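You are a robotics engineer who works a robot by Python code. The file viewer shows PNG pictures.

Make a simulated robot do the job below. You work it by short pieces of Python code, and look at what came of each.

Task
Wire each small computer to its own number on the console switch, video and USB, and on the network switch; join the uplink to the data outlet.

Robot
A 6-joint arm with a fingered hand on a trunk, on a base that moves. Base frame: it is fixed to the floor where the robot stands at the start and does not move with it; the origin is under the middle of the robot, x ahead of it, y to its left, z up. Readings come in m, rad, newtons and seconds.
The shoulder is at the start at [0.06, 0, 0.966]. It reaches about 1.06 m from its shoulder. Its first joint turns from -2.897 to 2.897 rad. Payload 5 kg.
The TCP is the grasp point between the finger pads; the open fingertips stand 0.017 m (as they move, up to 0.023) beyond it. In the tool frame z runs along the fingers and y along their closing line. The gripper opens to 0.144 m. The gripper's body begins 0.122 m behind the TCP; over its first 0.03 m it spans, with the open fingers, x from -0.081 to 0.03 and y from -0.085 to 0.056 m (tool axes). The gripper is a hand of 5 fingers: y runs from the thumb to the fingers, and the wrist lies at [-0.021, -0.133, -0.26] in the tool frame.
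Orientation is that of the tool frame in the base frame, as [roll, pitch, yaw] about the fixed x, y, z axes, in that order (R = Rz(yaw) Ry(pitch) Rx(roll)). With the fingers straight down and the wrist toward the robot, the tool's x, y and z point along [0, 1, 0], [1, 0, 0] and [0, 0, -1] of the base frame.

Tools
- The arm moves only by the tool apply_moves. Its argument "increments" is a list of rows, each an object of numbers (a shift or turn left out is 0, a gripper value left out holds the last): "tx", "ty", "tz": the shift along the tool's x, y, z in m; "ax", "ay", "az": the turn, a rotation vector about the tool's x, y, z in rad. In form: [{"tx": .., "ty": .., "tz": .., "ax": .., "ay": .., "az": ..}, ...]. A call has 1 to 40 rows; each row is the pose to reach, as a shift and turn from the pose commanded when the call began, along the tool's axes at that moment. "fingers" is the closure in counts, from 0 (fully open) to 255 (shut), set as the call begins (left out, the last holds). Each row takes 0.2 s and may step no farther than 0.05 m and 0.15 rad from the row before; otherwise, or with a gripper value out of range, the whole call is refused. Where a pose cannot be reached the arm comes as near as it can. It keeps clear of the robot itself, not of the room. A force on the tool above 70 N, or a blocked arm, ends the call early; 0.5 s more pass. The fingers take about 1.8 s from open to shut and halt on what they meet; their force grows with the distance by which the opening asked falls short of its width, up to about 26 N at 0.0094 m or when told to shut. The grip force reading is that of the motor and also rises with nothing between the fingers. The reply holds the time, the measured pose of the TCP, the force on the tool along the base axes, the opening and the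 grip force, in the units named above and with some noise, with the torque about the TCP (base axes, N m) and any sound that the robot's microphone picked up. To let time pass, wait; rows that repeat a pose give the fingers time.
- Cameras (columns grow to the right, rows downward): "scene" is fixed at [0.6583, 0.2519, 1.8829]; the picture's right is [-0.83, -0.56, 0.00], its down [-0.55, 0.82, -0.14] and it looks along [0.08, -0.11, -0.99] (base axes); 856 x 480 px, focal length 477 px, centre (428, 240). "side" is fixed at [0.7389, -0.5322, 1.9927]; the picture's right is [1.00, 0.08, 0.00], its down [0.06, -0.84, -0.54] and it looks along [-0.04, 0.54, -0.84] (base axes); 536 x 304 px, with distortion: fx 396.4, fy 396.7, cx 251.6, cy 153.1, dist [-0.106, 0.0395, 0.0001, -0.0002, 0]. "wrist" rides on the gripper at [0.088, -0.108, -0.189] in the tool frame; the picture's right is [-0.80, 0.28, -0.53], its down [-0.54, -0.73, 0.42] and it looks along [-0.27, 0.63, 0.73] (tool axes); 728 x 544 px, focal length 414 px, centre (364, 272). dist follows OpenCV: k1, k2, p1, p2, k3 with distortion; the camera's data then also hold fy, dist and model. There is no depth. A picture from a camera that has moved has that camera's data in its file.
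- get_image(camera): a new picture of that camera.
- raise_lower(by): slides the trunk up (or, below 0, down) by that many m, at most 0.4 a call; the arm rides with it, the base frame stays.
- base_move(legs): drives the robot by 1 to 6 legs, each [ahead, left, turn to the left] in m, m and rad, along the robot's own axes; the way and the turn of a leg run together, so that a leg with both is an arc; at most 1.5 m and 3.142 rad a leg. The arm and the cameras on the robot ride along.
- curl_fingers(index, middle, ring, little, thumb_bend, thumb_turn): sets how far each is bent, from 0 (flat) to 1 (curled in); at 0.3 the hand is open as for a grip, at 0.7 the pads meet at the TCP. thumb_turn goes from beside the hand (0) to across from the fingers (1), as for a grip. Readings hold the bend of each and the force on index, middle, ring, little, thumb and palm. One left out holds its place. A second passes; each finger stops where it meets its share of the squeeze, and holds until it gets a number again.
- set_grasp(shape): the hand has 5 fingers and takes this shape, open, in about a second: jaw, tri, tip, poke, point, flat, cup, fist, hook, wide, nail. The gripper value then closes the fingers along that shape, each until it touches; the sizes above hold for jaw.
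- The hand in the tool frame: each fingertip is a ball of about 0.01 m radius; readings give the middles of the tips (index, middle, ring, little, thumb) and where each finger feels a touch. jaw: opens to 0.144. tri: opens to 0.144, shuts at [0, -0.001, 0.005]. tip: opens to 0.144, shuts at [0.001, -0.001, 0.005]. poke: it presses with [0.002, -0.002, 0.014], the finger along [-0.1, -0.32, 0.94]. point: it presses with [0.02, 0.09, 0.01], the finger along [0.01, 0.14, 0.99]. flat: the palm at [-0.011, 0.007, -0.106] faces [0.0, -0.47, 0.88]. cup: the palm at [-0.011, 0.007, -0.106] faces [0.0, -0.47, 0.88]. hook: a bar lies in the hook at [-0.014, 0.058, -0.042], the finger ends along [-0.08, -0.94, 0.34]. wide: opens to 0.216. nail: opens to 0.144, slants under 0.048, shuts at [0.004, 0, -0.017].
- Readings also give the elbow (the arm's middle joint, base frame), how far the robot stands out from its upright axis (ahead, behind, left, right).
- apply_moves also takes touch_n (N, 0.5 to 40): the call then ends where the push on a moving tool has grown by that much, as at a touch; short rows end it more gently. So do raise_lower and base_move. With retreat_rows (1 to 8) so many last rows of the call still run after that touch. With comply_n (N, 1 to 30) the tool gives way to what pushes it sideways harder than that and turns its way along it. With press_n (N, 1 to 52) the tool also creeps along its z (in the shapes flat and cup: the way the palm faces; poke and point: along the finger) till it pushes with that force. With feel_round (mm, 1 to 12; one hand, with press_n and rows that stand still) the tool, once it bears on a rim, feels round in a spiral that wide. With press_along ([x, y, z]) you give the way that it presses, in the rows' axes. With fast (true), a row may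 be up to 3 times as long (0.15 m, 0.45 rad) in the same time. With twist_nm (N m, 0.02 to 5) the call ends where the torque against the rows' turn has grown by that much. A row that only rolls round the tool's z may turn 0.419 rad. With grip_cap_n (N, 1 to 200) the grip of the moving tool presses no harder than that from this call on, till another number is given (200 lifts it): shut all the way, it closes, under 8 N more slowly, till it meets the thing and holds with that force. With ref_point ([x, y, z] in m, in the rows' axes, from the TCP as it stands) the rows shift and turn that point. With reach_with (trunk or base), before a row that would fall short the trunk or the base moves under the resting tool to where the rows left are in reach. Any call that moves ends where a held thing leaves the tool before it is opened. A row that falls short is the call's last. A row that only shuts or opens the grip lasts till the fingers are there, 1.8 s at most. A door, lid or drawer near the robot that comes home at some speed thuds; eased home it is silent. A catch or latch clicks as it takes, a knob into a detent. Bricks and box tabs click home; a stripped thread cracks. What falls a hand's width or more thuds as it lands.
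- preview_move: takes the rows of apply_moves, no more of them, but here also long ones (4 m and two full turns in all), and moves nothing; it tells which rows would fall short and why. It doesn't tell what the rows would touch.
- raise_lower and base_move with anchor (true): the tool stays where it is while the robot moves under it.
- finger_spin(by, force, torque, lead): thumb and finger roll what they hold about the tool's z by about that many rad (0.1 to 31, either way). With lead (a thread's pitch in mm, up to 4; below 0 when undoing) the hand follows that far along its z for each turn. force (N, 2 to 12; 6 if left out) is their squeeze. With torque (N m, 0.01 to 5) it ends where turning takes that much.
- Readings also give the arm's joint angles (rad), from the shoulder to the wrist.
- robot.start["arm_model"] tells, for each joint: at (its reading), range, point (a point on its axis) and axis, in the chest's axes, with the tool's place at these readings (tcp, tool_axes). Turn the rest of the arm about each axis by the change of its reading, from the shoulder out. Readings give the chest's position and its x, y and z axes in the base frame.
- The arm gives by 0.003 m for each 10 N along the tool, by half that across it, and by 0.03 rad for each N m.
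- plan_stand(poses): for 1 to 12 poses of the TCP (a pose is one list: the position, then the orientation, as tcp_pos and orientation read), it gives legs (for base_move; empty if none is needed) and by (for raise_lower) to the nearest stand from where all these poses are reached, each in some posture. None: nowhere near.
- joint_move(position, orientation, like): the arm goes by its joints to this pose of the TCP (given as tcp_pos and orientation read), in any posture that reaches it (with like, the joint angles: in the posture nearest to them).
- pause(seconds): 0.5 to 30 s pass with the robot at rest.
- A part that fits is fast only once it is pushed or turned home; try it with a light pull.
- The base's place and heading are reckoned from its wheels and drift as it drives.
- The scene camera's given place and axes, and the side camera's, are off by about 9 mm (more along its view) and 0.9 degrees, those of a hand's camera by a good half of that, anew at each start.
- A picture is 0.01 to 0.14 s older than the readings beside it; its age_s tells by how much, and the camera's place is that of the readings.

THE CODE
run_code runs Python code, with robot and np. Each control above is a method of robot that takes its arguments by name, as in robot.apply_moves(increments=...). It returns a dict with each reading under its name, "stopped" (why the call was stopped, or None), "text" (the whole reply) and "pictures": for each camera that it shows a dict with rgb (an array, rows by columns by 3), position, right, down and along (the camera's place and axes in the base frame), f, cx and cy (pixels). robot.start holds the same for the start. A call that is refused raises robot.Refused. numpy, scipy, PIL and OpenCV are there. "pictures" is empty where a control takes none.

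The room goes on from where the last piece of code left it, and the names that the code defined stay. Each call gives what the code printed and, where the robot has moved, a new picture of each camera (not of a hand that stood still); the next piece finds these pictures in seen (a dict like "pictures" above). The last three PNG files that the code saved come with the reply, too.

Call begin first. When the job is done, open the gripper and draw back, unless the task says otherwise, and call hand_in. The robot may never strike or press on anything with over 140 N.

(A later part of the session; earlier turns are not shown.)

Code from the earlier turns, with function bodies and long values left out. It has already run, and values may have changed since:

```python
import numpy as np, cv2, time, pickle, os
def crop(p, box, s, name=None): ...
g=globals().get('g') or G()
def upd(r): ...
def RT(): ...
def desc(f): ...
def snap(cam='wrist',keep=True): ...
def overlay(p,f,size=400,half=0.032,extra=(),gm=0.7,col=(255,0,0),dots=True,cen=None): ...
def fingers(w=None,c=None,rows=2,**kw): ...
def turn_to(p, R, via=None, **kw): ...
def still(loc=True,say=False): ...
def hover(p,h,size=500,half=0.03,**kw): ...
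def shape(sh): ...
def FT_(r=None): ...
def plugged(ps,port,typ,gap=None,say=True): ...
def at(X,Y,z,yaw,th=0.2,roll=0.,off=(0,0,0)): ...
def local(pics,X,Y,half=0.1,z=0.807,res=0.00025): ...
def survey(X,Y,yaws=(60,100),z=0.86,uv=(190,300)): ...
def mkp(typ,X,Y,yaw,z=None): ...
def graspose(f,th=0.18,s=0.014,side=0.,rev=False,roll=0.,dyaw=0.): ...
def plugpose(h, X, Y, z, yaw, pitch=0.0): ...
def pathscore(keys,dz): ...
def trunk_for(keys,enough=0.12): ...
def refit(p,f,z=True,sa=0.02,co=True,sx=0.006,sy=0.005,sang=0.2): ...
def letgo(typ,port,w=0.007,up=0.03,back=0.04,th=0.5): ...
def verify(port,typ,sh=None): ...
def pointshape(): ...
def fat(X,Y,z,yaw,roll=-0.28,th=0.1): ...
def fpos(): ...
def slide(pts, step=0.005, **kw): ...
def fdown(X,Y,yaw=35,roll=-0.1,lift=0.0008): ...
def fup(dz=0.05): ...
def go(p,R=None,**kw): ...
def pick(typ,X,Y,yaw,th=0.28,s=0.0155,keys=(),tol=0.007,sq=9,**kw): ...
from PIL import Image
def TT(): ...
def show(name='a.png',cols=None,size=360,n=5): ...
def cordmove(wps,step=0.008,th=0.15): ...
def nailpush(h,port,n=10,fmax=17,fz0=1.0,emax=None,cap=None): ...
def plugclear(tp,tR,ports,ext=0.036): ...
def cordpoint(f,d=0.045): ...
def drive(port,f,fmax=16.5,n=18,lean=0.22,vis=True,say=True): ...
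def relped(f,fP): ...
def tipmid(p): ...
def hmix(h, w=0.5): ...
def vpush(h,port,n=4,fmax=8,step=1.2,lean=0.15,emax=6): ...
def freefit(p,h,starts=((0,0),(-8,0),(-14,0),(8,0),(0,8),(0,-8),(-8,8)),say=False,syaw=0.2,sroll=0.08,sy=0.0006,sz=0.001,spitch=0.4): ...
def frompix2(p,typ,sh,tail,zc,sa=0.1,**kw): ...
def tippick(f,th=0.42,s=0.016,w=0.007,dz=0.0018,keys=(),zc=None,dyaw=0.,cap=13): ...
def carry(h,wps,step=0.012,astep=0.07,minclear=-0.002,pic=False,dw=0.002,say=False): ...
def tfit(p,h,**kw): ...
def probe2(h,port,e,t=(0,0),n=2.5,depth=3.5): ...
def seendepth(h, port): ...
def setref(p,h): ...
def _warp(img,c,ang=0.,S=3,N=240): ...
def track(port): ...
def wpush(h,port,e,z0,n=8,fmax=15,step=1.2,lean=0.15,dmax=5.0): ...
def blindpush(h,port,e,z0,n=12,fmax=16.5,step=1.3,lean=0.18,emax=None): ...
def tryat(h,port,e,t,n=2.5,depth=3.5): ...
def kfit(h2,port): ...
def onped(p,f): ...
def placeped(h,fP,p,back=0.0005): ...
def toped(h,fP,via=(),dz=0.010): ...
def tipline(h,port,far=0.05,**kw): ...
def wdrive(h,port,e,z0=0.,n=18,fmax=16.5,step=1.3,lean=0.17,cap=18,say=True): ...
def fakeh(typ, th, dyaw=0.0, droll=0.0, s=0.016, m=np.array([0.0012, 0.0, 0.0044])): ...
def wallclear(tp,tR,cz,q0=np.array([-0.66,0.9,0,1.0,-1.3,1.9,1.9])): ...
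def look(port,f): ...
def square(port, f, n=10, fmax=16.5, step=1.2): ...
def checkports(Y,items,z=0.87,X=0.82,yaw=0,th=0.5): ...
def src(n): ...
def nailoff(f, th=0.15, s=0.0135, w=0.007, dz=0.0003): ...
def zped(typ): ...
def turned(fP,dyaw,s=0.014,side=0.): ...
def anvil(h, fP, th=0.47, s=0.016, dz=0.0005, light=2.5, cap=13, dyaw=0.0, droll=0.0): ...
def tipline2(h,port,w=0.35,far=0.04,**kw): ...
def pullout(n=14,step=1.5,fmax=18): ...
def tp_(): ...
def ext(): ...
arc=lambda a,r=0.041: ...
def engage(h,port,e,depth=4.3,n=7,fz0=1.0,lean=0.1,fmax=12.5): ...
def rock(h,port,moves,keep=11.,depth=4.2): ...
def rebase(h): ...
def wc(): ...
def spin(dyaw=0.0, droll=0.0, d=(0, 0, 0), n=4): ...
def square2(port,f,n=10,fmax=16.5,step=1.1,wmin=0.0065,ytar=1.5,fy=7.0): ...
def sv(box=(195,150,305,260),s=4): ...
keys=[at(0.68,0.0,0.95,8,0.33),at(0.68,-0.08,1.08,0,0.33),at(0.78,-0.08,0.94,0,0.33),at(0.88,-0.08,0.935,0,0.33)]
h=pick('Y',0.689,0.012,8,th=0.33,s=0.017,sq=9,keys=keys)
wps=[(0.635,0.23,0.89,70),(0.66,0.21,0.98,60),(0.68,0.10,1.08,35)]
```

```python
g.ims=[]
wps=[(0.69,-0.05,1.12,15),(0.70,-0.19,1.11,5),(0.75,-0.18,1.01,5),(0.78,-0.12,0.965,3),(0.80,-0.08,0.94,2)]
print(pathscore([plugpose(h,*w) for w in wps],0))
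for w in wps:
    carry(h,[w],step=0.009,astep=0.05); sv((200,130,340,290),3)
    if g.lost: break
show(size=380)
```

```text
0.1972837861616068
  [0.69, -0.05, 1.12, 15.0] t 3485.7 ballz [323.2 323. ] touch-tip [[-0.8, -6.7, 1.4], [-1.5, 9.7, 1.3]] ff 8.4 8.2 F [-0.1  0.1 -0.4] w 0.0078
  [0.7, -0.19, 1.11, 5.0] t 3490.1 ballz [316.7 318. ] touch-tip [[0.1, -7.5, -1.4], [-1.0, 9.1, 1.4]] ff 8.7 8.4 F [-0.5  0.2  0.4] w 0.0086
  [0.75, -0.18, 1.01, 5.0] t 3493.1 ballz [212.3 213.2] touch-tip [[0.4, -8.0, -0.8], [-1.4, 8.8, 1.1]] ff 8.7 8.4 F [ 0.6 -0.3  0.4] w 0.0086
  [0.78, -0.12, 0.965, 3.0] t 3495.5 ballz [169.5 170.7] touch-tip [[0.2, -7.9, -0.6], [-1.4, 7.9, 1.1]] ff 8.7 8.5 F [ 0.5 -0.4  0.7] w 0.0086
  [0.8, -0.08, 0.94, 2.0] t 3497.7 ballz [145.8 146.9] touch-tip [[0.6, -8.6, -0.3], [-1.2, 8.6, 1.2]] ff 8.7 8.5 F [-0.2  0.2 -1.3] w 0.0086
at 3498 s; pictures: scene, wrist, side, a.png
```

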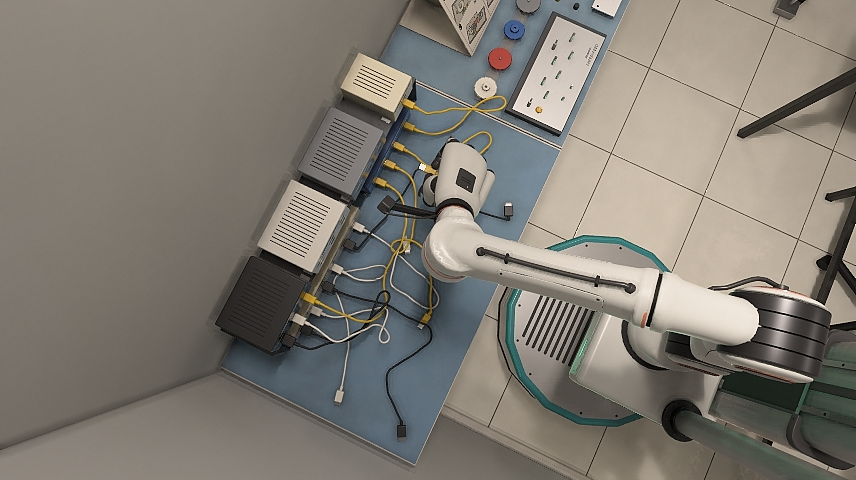

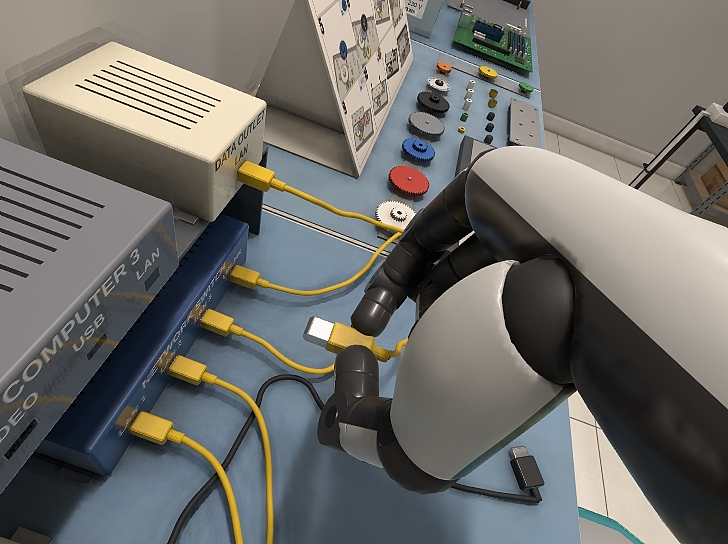

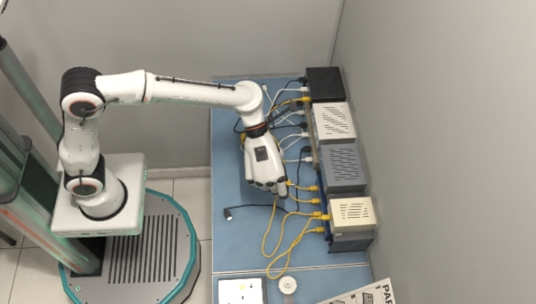

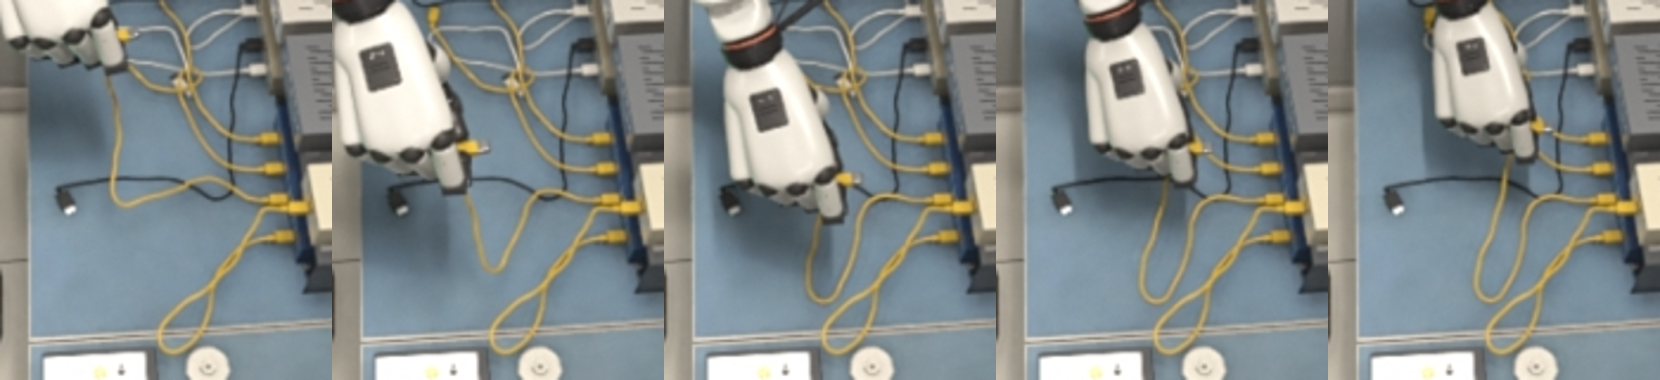

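```python
port='C3L'; g.ims=[]
hm,e=tipline2(h,port,w=0.6)
e,e2=tryat(hm,port,e,(0,0))
show(size=450)
```

```text
far  Y tilt 19.0 yaw -2.2 roll 2.5 pinch(mm) [-18.3  -0.4   5.6] tip [31.1 -1.8 -1.5] rms 0.3
line Y tilt 18.9 yaw -2.3 roll 3.0 pinch(mm) [-18.3  -0.5   5.5] tip [31.2 -2.  -1.6] rms 0.4 
 use Y tilt 19.4 yaw -2.9 roll 2.9 pinch(mm) [-18.4   0.1   5.7] tip [31.  -1.7 -1.2] [-14.9   0.1   0.2] [ 0.1 -0.1  0.1] t 3502.1 ballz [136.9 137.4] touch-tip [[-0.1, -6.9, 0.6], [-1.7, 8.2, 2.2]] ff 8.1 7.9 F [-0.1  0.4 -0.3] w 0.0081
  near [-5.2 -0.5 -0.4] [ 0.  0. -0.] (16, 0.18, array([-0.5, -0.8, -0.2, -0.2,  0. , -0.4]))
  near [-4.2 -0.   0.6] [ 0.   0.1 -0. ] (16, 0.24, array([-0.2, -0.2,  0.2,  0.1, -0.3, -0.4]))
  try (0, 0) stop [2.5 0.2 0.8] F [-1.1 -0.1 -0.3] Ty 0.04 ff 9.3 w 0.0083 
    on [ 2.8  0.2 -0.1] F [-3.4 -0.7  0.6] Ty -0.02 ff 17.5 w 0.0085 
     seen [ 2.4 -0.3  0.2] turn 0.0 match 0.95 [ 0.04 -0.02 -0.03]
at 3511 s; pictures: scene, wrist, side, a.png
```

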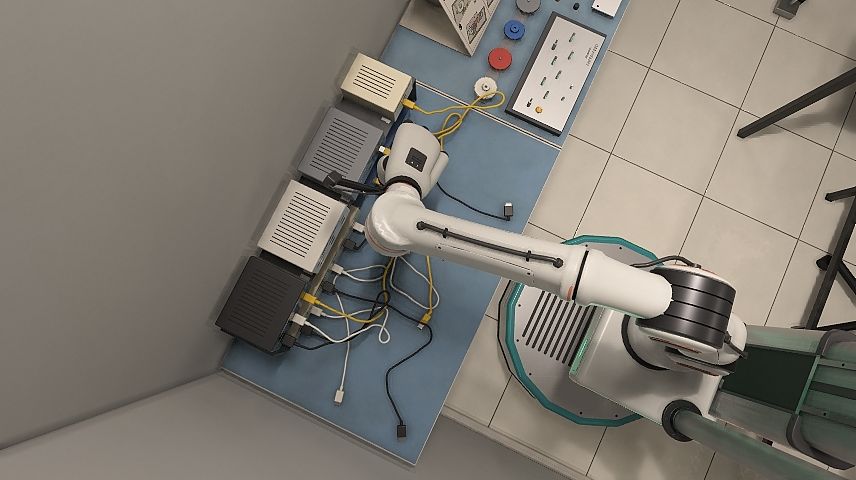

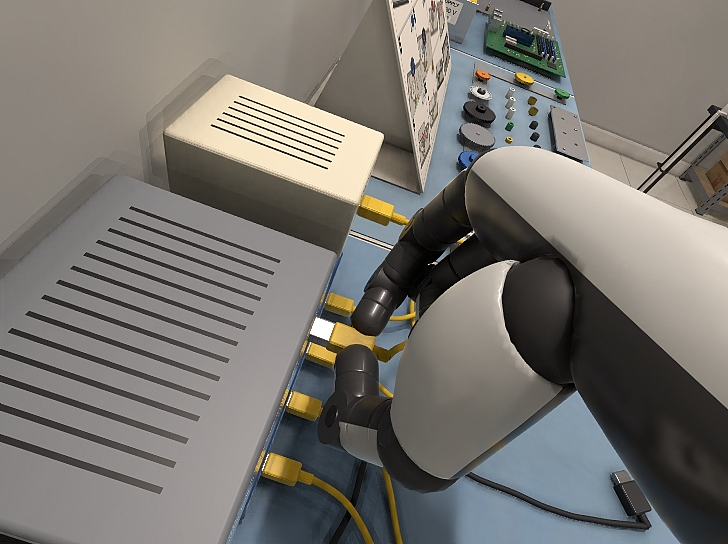

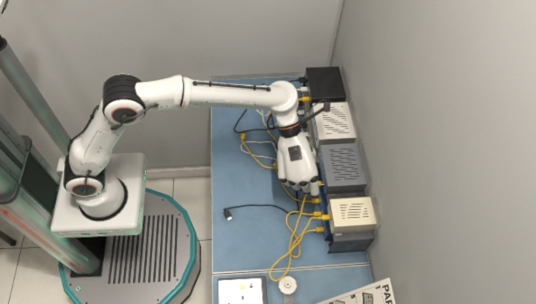

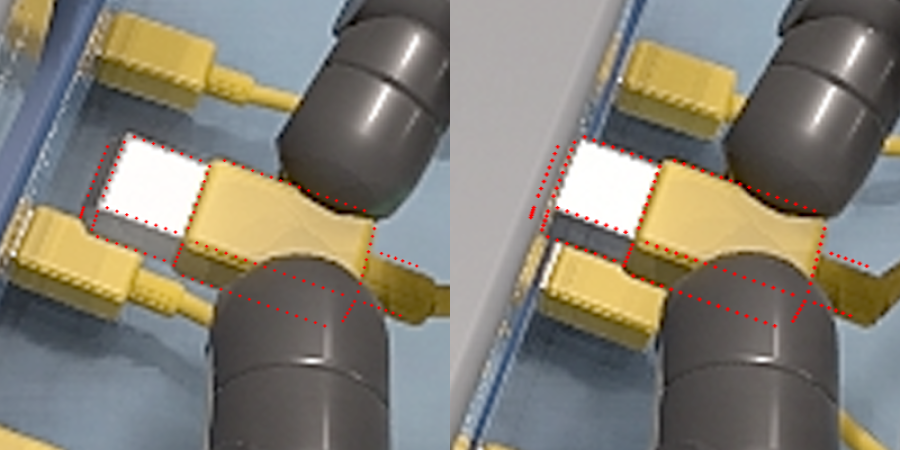

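```python
e,e2=engage(hm,port,e,depth=6.5)
show(size=450)
```

```text
push [ 4.  -0.1  0.1] F [-5.9 -0.7  0.1] ff 17.7 w 0.0081 | seen [3.1 0.  0.1] turn -1 m 0.95 
  push [ 4.7 -0.3 -0.3] F [-6.7 -0.1  1.4] ff 18.0 w 0.0082 | seen [ 3.7 -0.2 -0.3] turn -1 m 0.95 
  push [ 6.  -0.5 -0.1] F [-5.4 -0.6  0.8] ff 17.8 w 0.0081 | seen [ 5.1 -0.3 -0.1] turn -1 m 0.95 
  push [ 6.6 -0.2 -0.5] F [-5.5 -1.   1.7] ff 18.4 w 0.0081 | seen [ 5.7 -0.3 -0.3] turn -1 m 0.94 
  push [ 7.3 -0.4  0. ] F [-7.6 -0.4  0.6] ff 18.0 w 0.0081 | seen [ 6.3 -0.3  0. ] turn -1 m 0.94 
  push [ 8.3 -0.7 -0.4] F [-8.7 -1.3  1.7] ff 18.9 w 0.0082 | seen [ 7.  -0.3 -0.6] turn -2 m 0.94 
t 3516.1 ballz [135.4 135.6] touch-tip [[-2.0, -7.2, 2.8], [-1.9, 9.3, 5.7]] ff 18.9 18.1 F [-8.7 -1.3  1.7] w 0.0082
at 3516 s; pictures: scene, wrist, side, a.png
```

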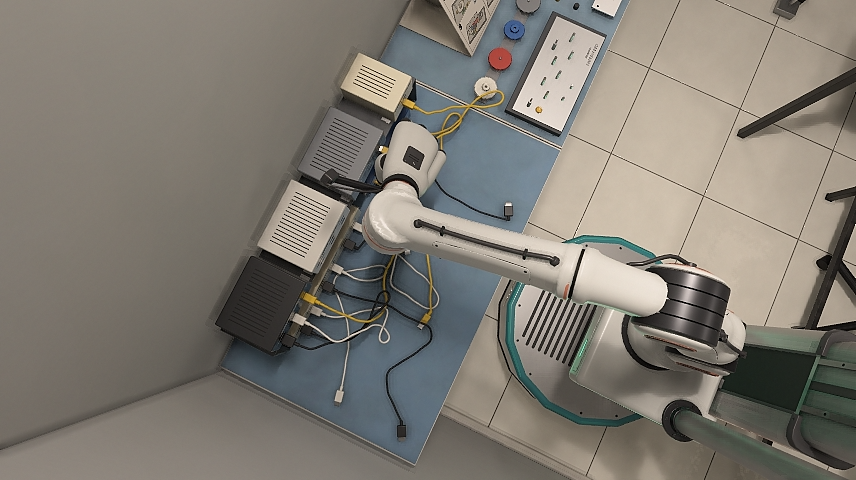

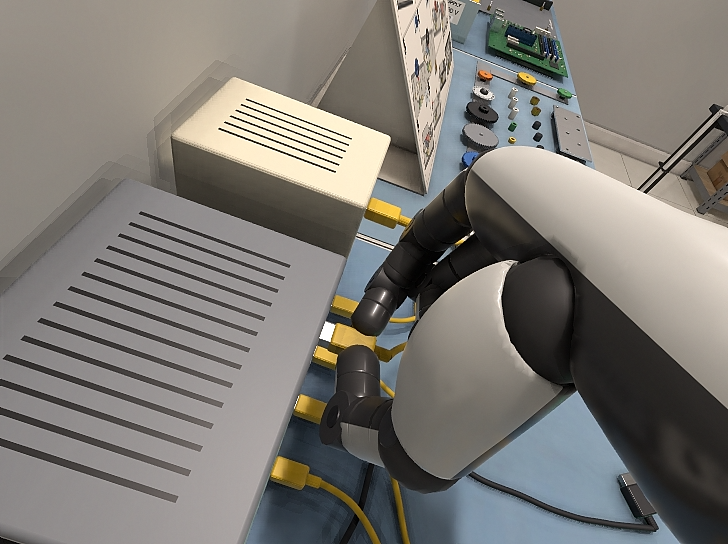

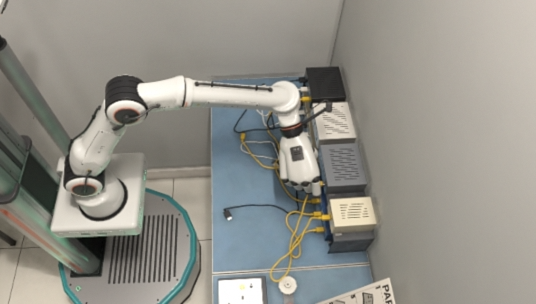

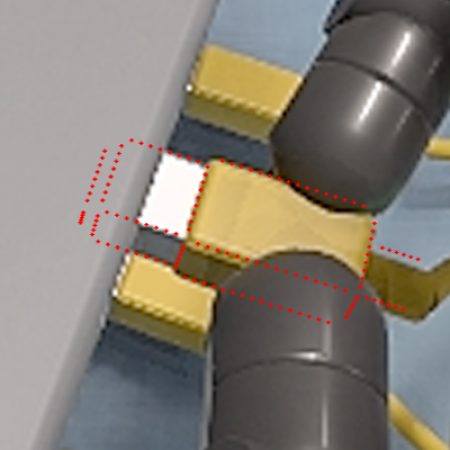

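```python
e=nailpush(hm,port,n=10,fmax=16.5)
r,e2,w,sc=track(port); print(e2.round(1),w,sc,g.snap); g.ims.append(hover(g.lastp,r,size=400))
show(size=450)
```

```text
push [ 0.04 -0.16  0.03] [ 8.9 -1.  -0.5] F [-10.6  -0.2   1.8] Ty -0.16 ff 19.0 w 0.0083 
  push [ 0.03 -0.15  0.05] [10.3 -0.6 -0.2] F [-10.1  -0.5   1.4] Ty -0.15 ff 18.1 w 0.008 
  push [ 0.03 -0.16  0.  ] [11.3 -0.9  0.1] F [-10.7  -0.3   0.1] Ty -0.16 ff 18.1 w 0.008 
  push [ 0.   -0.11  0.04] [13.5 -1.1  0.3] F [-9.4 -0.1 -0.1] Ty -0.11 ff 18.1 w 0.008 ['heard: snap']
  push [ 0.02 -0.17  0.04] [14.1 -1.2 -0.2] F [-11.3   1.1   1.2] Ty -0.17 ff 18.0 w 0.0081 
  push [-0.01 -0.2   0.01] [14.4 -1.  -0.1] F [-14.8   0.6   0.4] Ty -0.20 ff 18.5 w 0.0086 
  push [ 0.   -0.24 -0.02] [14.7 -0.9 -0.1] F [-17.3   0.    0.9] Ty -0.24 ff 19.3 w 0.0087 
t 3522.4 ballz [136.3 137.5] touch-tip [[-2.7, -7.7, 1.7], [-0.2, 7.4, 3.8]] ff 19.3 19.5 F [-17.3   0.    0.9] w 0.0087
[14.1 -0.3 -0.4] -2.0 0.8394095 True
at 3522 s; pictures: scene, wrist, side, a.png
```

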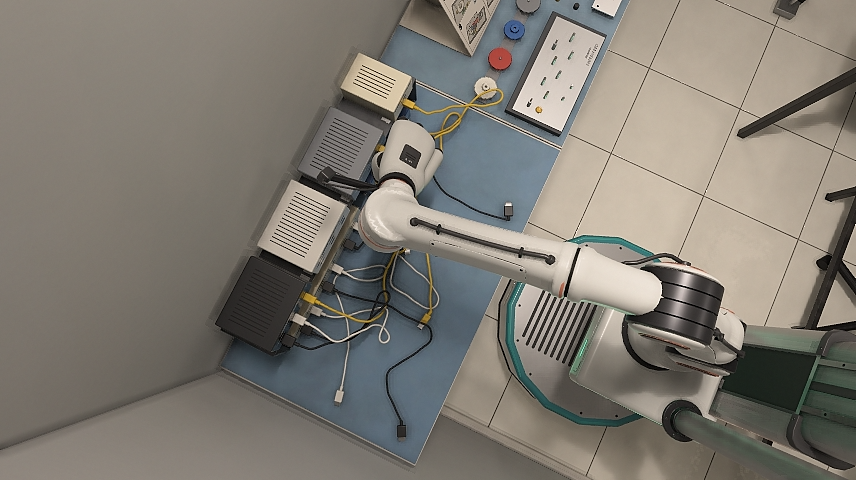

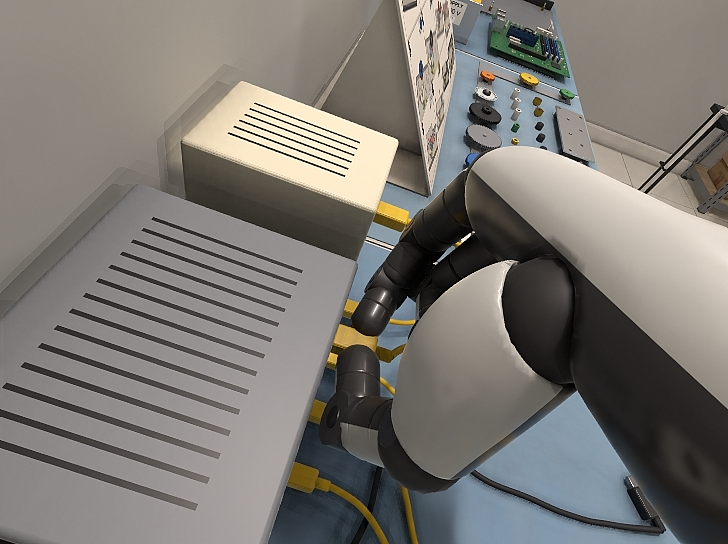

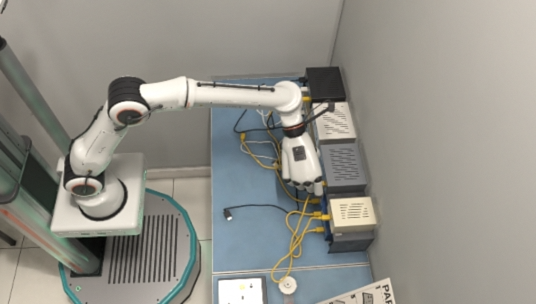

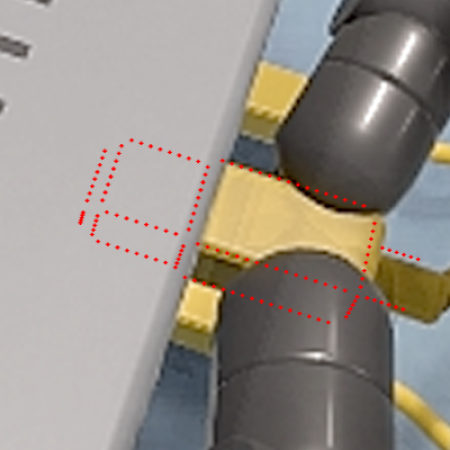

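```python
letgo('Y',port,w=0.007)
go(g.p+RT()@[-0.04,0,0.01],step=0.008,minclear=-0.005,say=False)
f=verify(port,'Y')
print(src('checkports'))
p=g.lastp=still()
for pt in ['L1','L2','L3']:
    ff=plugged(p,pt,'Y',gap=0); g.ims.append(overlay(p,ff,400,0.03,dots=False))
show(size=400)
```

```text
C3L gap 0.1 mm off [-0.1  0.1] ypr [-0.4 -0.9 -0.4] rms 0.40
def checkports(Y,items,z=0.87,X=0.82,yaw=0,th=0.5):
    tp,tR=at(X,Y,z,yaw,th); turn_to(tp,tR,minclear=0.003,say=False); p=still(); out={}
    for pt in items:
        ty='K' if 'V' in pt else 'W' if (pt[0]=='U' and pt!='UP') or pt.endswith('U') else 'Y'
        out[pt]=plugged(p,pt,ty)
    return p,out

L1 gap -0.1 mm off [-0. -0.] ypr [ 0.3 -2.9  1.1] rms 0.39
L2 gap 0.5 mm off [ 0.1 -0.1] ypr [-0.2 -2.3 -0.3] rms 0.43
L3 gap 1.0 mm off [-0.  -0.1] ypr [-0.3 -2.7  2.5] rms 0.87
at 3531 s; pictures: scene, wrist, side, a.png
```

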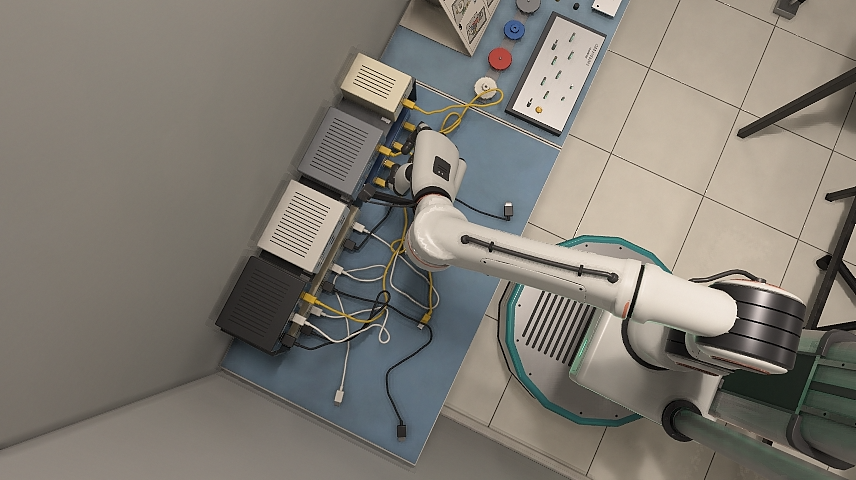

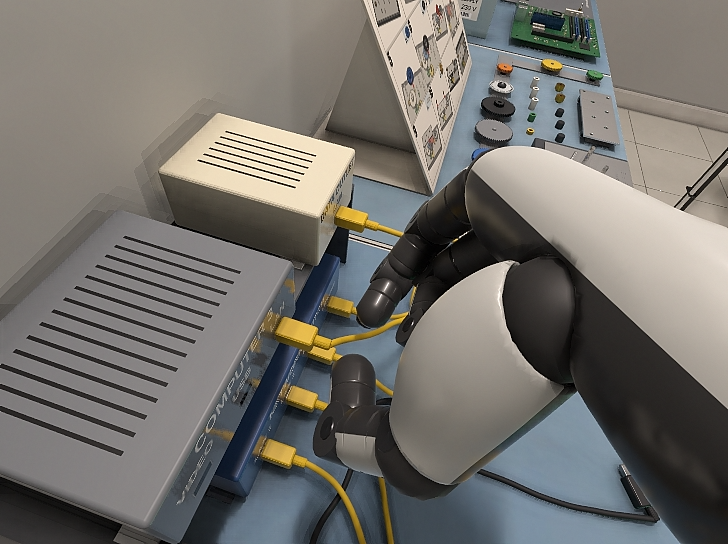

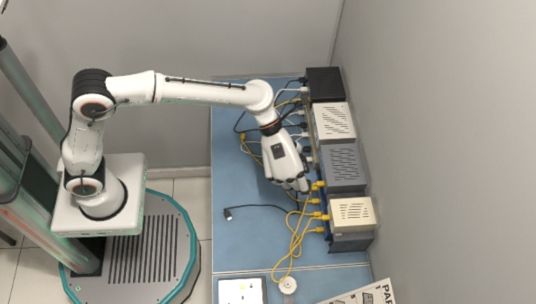

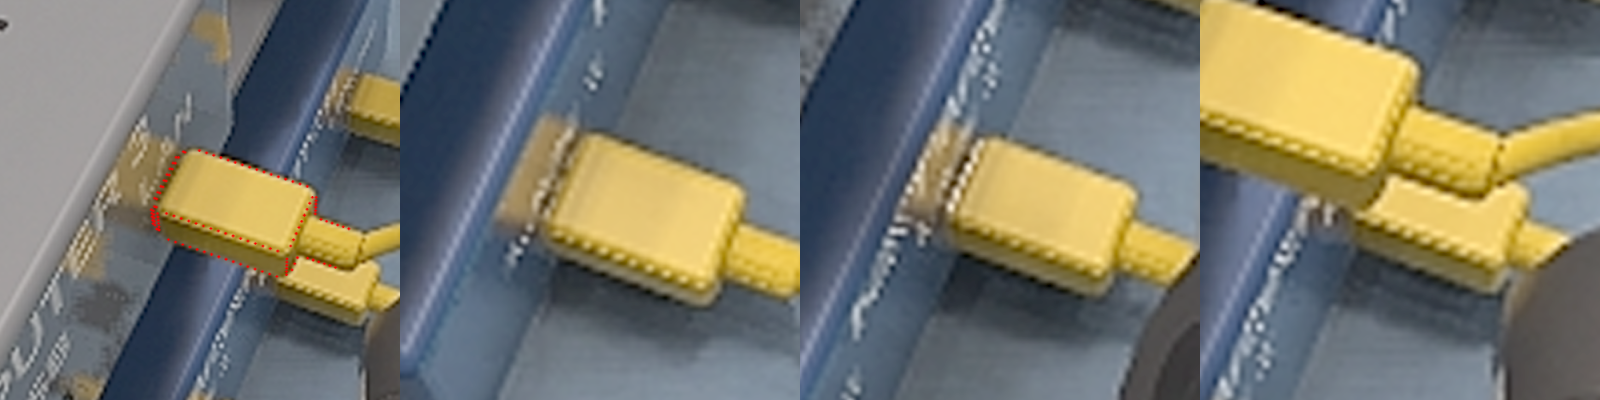

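```python
go(g.p+RT()@[-0.05,0.01,0.03],step=0.01,minclear=0.0,say=False)
go(*at(0.70,0.0,1.02,20,0.3),step=0.015,minclear=0.0,say=False)
ps=survey(0.70,0.19,yaws=(70,),z=0.93)
Image.fromarray(local(ps,0.70,0.19,half=0.13,res=0.0003)).save('a.png')
```

```text
at 3539 s; pictures: scene, wrist, side, a.png
```

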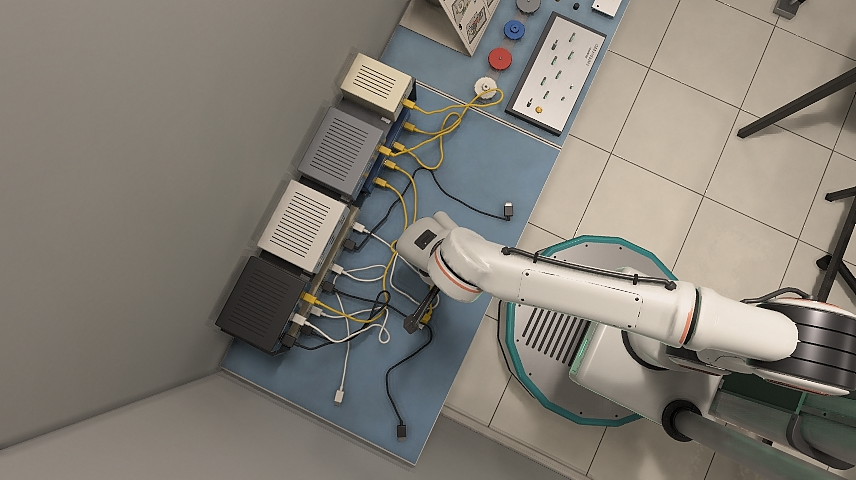

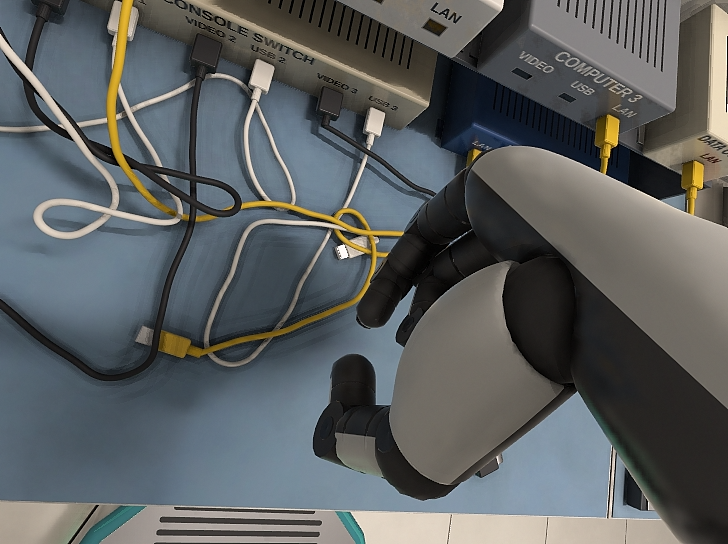

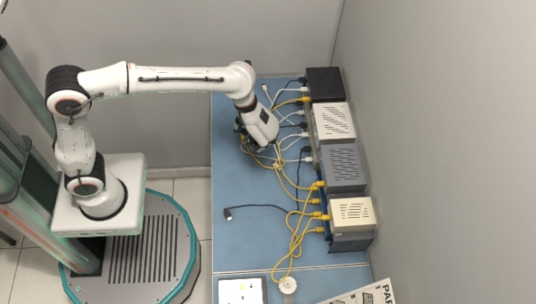

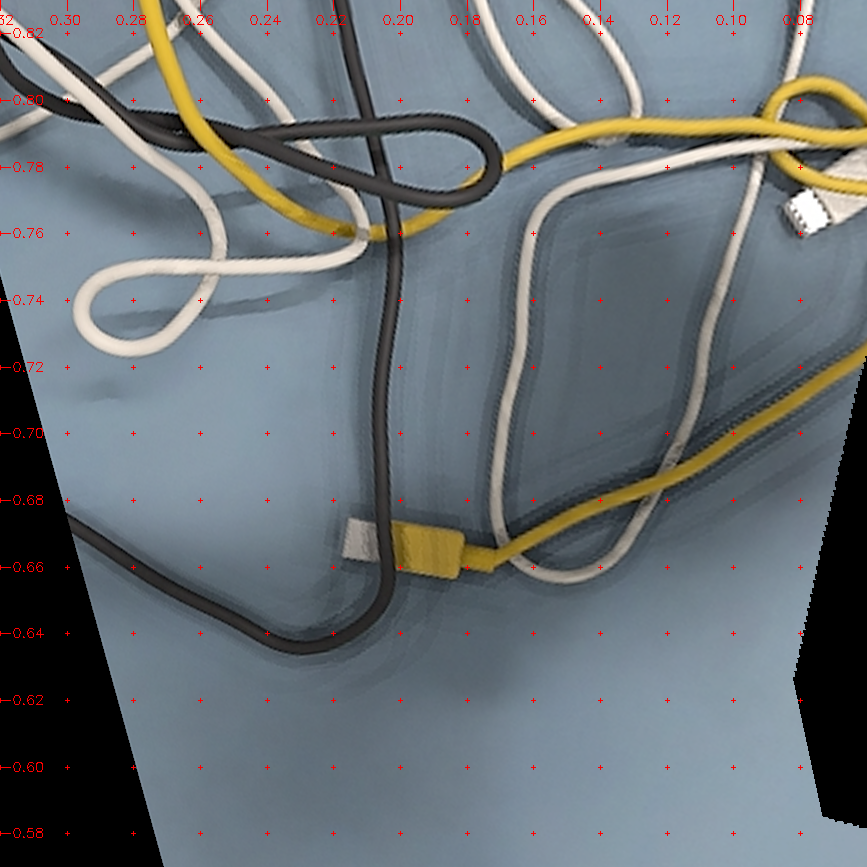

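```python
g.ims=[]
pointshape()
keys=[fat(0.692,0.187,0.855,100,-0.1),fat(0.692,0.187,0.805,100,-0.1),fat(0.685,0.27,0.805,100,-0.1)]
print([(z,round(float(pathscore(keys,z-g.cp[2])),2)) for z in (0.87,0.92,0.95,1.03)],g.cp)
if trunk_for(keys)>0.03:
    fdown(0.692,0.187,yaw=100)
    slide([(0.69,0.235),(0.68,0.28)]); print(FT_().round(1))
    slide([(0.68,0.272)])
    fup(0.09); p=still()
    Image.fromarray(local([p],0.69,0.23,half=0.12,res=0.0003)).save('a.png')
```

```text
[(0.87, 0.07), (0.92, -0.02), (0.95, -0.13), (1.03, -0.04)] [0.1183 0.0079 0.9521]
trunk -0.13 [(np.float64(0.01), 0.82), (np.float64(0.06), 0.87), (np.float64(-0.03), 0.92), (np.float64(-0.11), 0.97), (np.float64(-0.05), 1.03), (np.float64(-0.4), 1.1)]
finger down [0.6935 0.1888 0.8106] [-0.1  0.5  1. ]
[-0.6  0.7  0.1]
at 3559 s; pictures: scene, wrist, side, a.png
```

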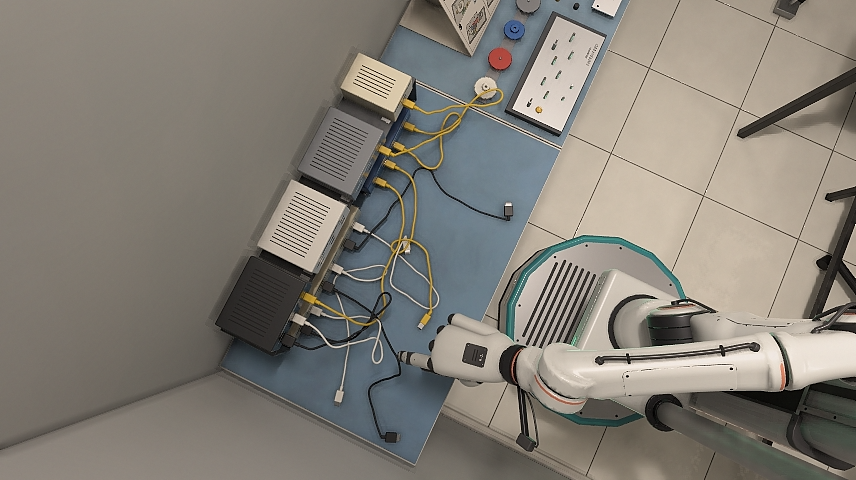

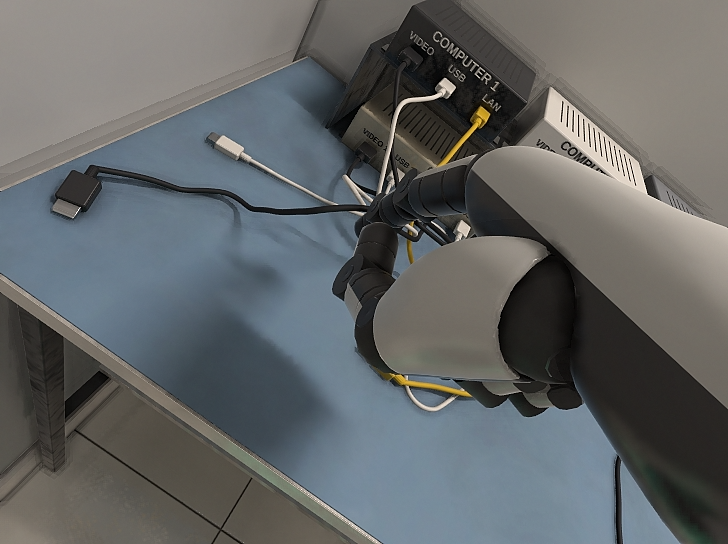

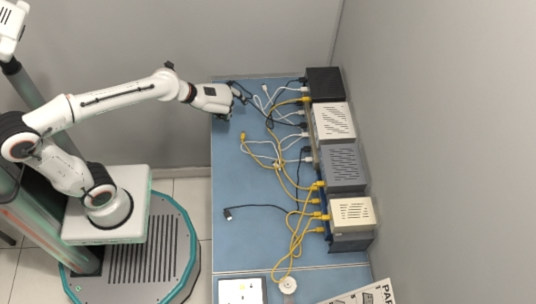

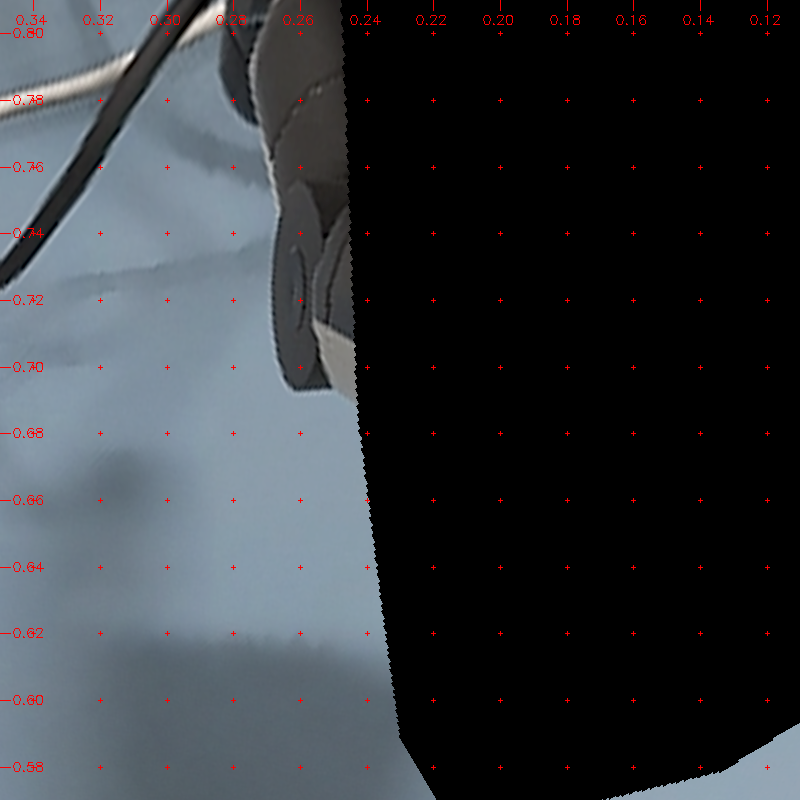

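```python
pc=snap('scene',keep=False); ps=snap('side',keep=False)
Image.fromarray(np.hstack([np.asarray(crop(pc,(330,290,470,450),4)),np.asarray(crop(ps,(200,60,300,160),6.4)),np.asarray(crop(p,(300,130,460,290),4))])).save('a.png')
print(g.r['finger forces'],fpos())
```

```text
[0.1, 0.1, 0.0, 0.0, 0.0, 0.1] [0.6809 0.2726 0.8985]
at 3559 s; pictures: a.png
```

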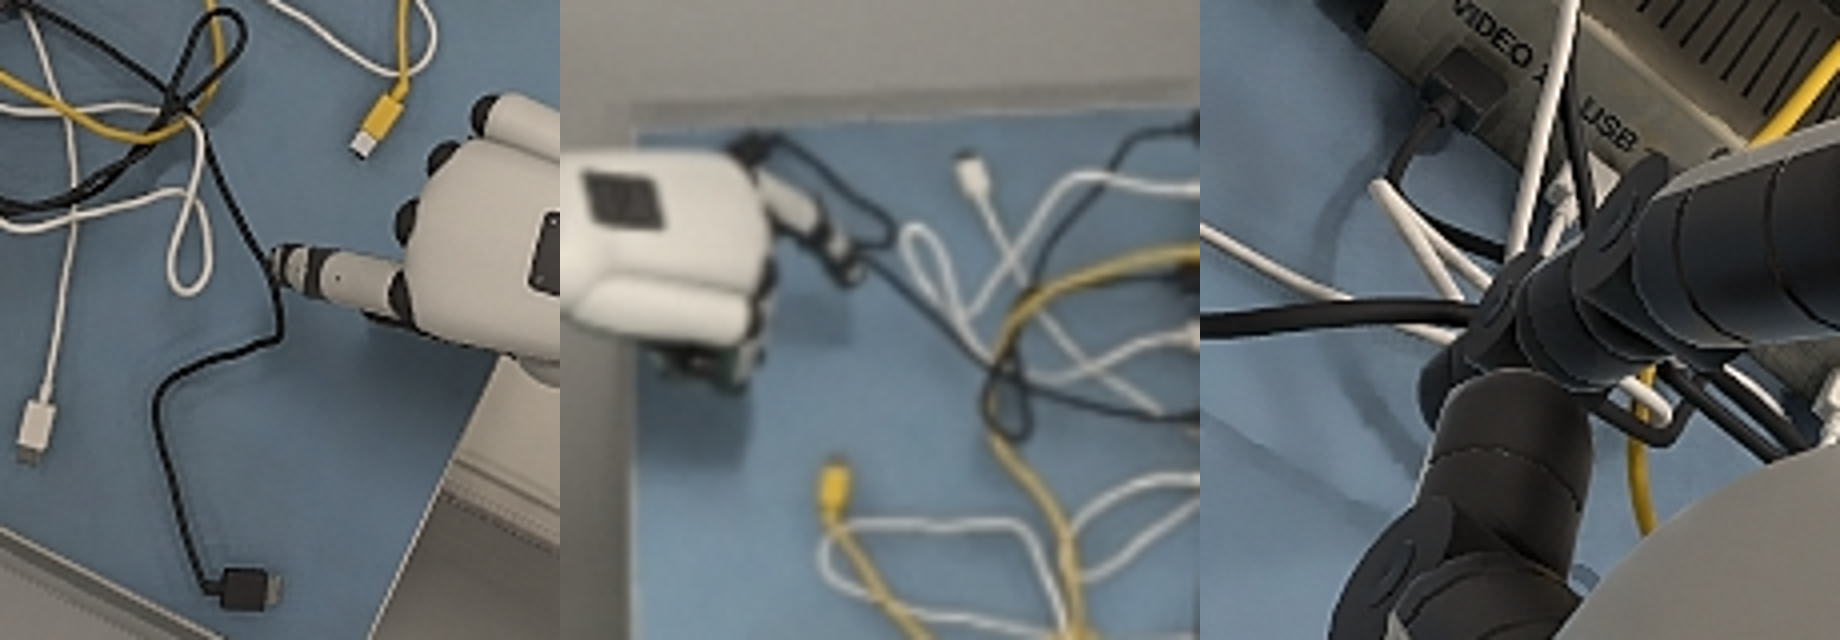

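```python
g.ims=[]
go(g.p+RT()@[0,0.005,-0.08],step=0.007,minclear=-0.01,say=False); sv((200,60,300,160),5)
go(g.p+RT()@[-0.05,-0.01,0.0],step=0.007,minclear=-0.01,say=False); sv((200,60,300,160),5)
go(g.p+RT()@[-0.01,0,0.03],step=0.007,minclear=-0.01,say=False); sv((200,60,300,160),5)
show(size=480)
```

```text
Traceback (most recent call last):
  File "code391", line 4, in <module>
    go(g.p+RT()@[-0.01,0,0.03],step=0.007,minclear=-0.01,say=False); sv((200,60,300,160),5)
    ~~^^^^^^^^^^^^^^^^^^^^^^^^^^^^^^^^^^^^^^^^^^^^^^^^^^^^^^^^^^^^^
RuntimeError: path not ok {'q': array([-0.6918, -0.4638,  0.    ,  2.4382, -0.7287,  0.6033,  0.8   ]), 'err': 0.0, 'lim': -0.014, 'jump': 0.024, 'clear': (np.float64(0.0155), 'hand(0.0194, 0.0903, -0.001)', 'table')}
at 3564 s; pictures: scene, wrist, side
```

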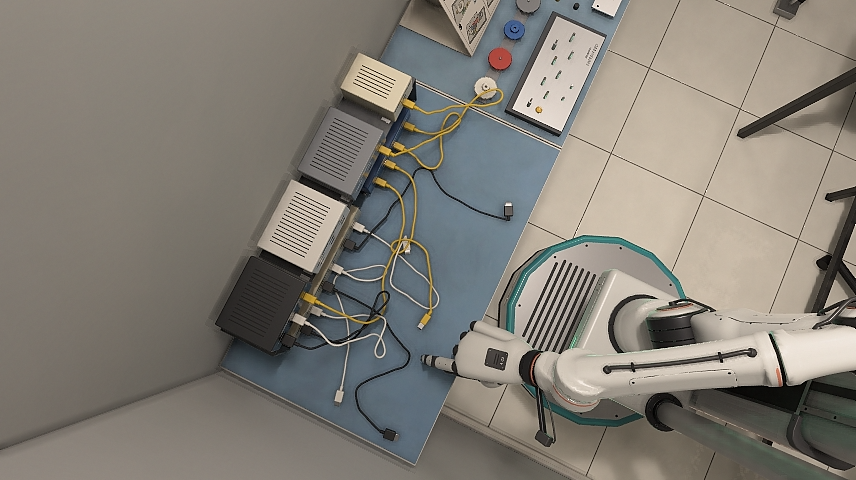

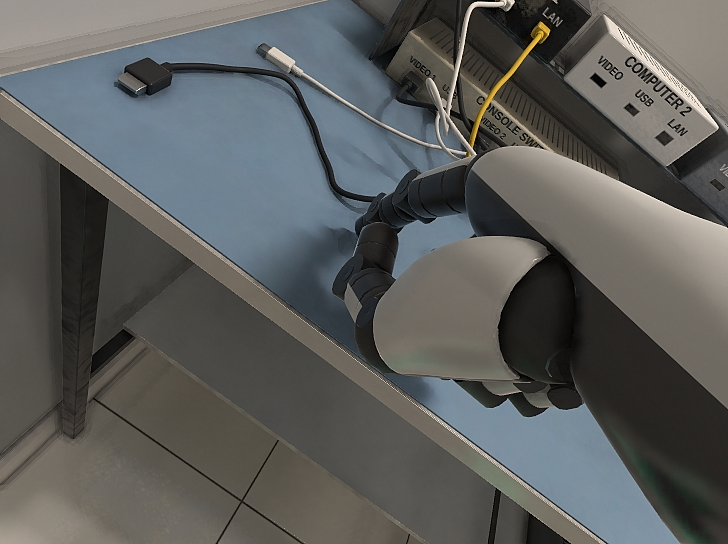

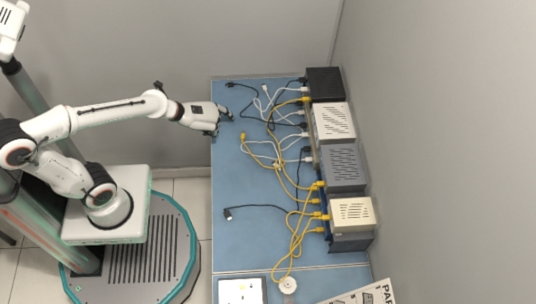

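```python
upd(robot.raise_lower(by=0.08))
go(g.p+RT()@[0.04,0.0,0.0],step=0.01,minclear=0.0,say=False)
shape('nail')
turn_to(*at(0.66,0.19,0.95,79,0.33),say=False,minclear=0.005)
p=still()
f=refit(p,mkp('Y',0.668,0.207,79)); print(desc(f))
Image.fromarray(local([p],0.70,0.27,half=0.2,res=0.00045)).save('a.png')
keys=[at(0.66,0.17,0.9,60,0.33),at(0.72,0.09,0.95,5,0.33),at(0.88,0.085,0.935,0,0.33)]
tp,tR=graspose(f,0.33,0.017)
print([(z,round(float(pathscore([(tp,tR)]+keys,z-g.cp[2])),2)) for z in (0.87,0.92,0.95,1.03)])
```

```text
Y pos [0.6674 0.2051 0.8059] yaw/pitch/roll [80.4  0.2  0. ] n 1 rms 0.21 sd [0.16 0.17 0.29]
[(0.87, 0.18), (0.92, 0.02), (0.95, -0.06), (1.03, -0.34)]
at 3570 s; pictures: scene, wrist, side, a.png
```

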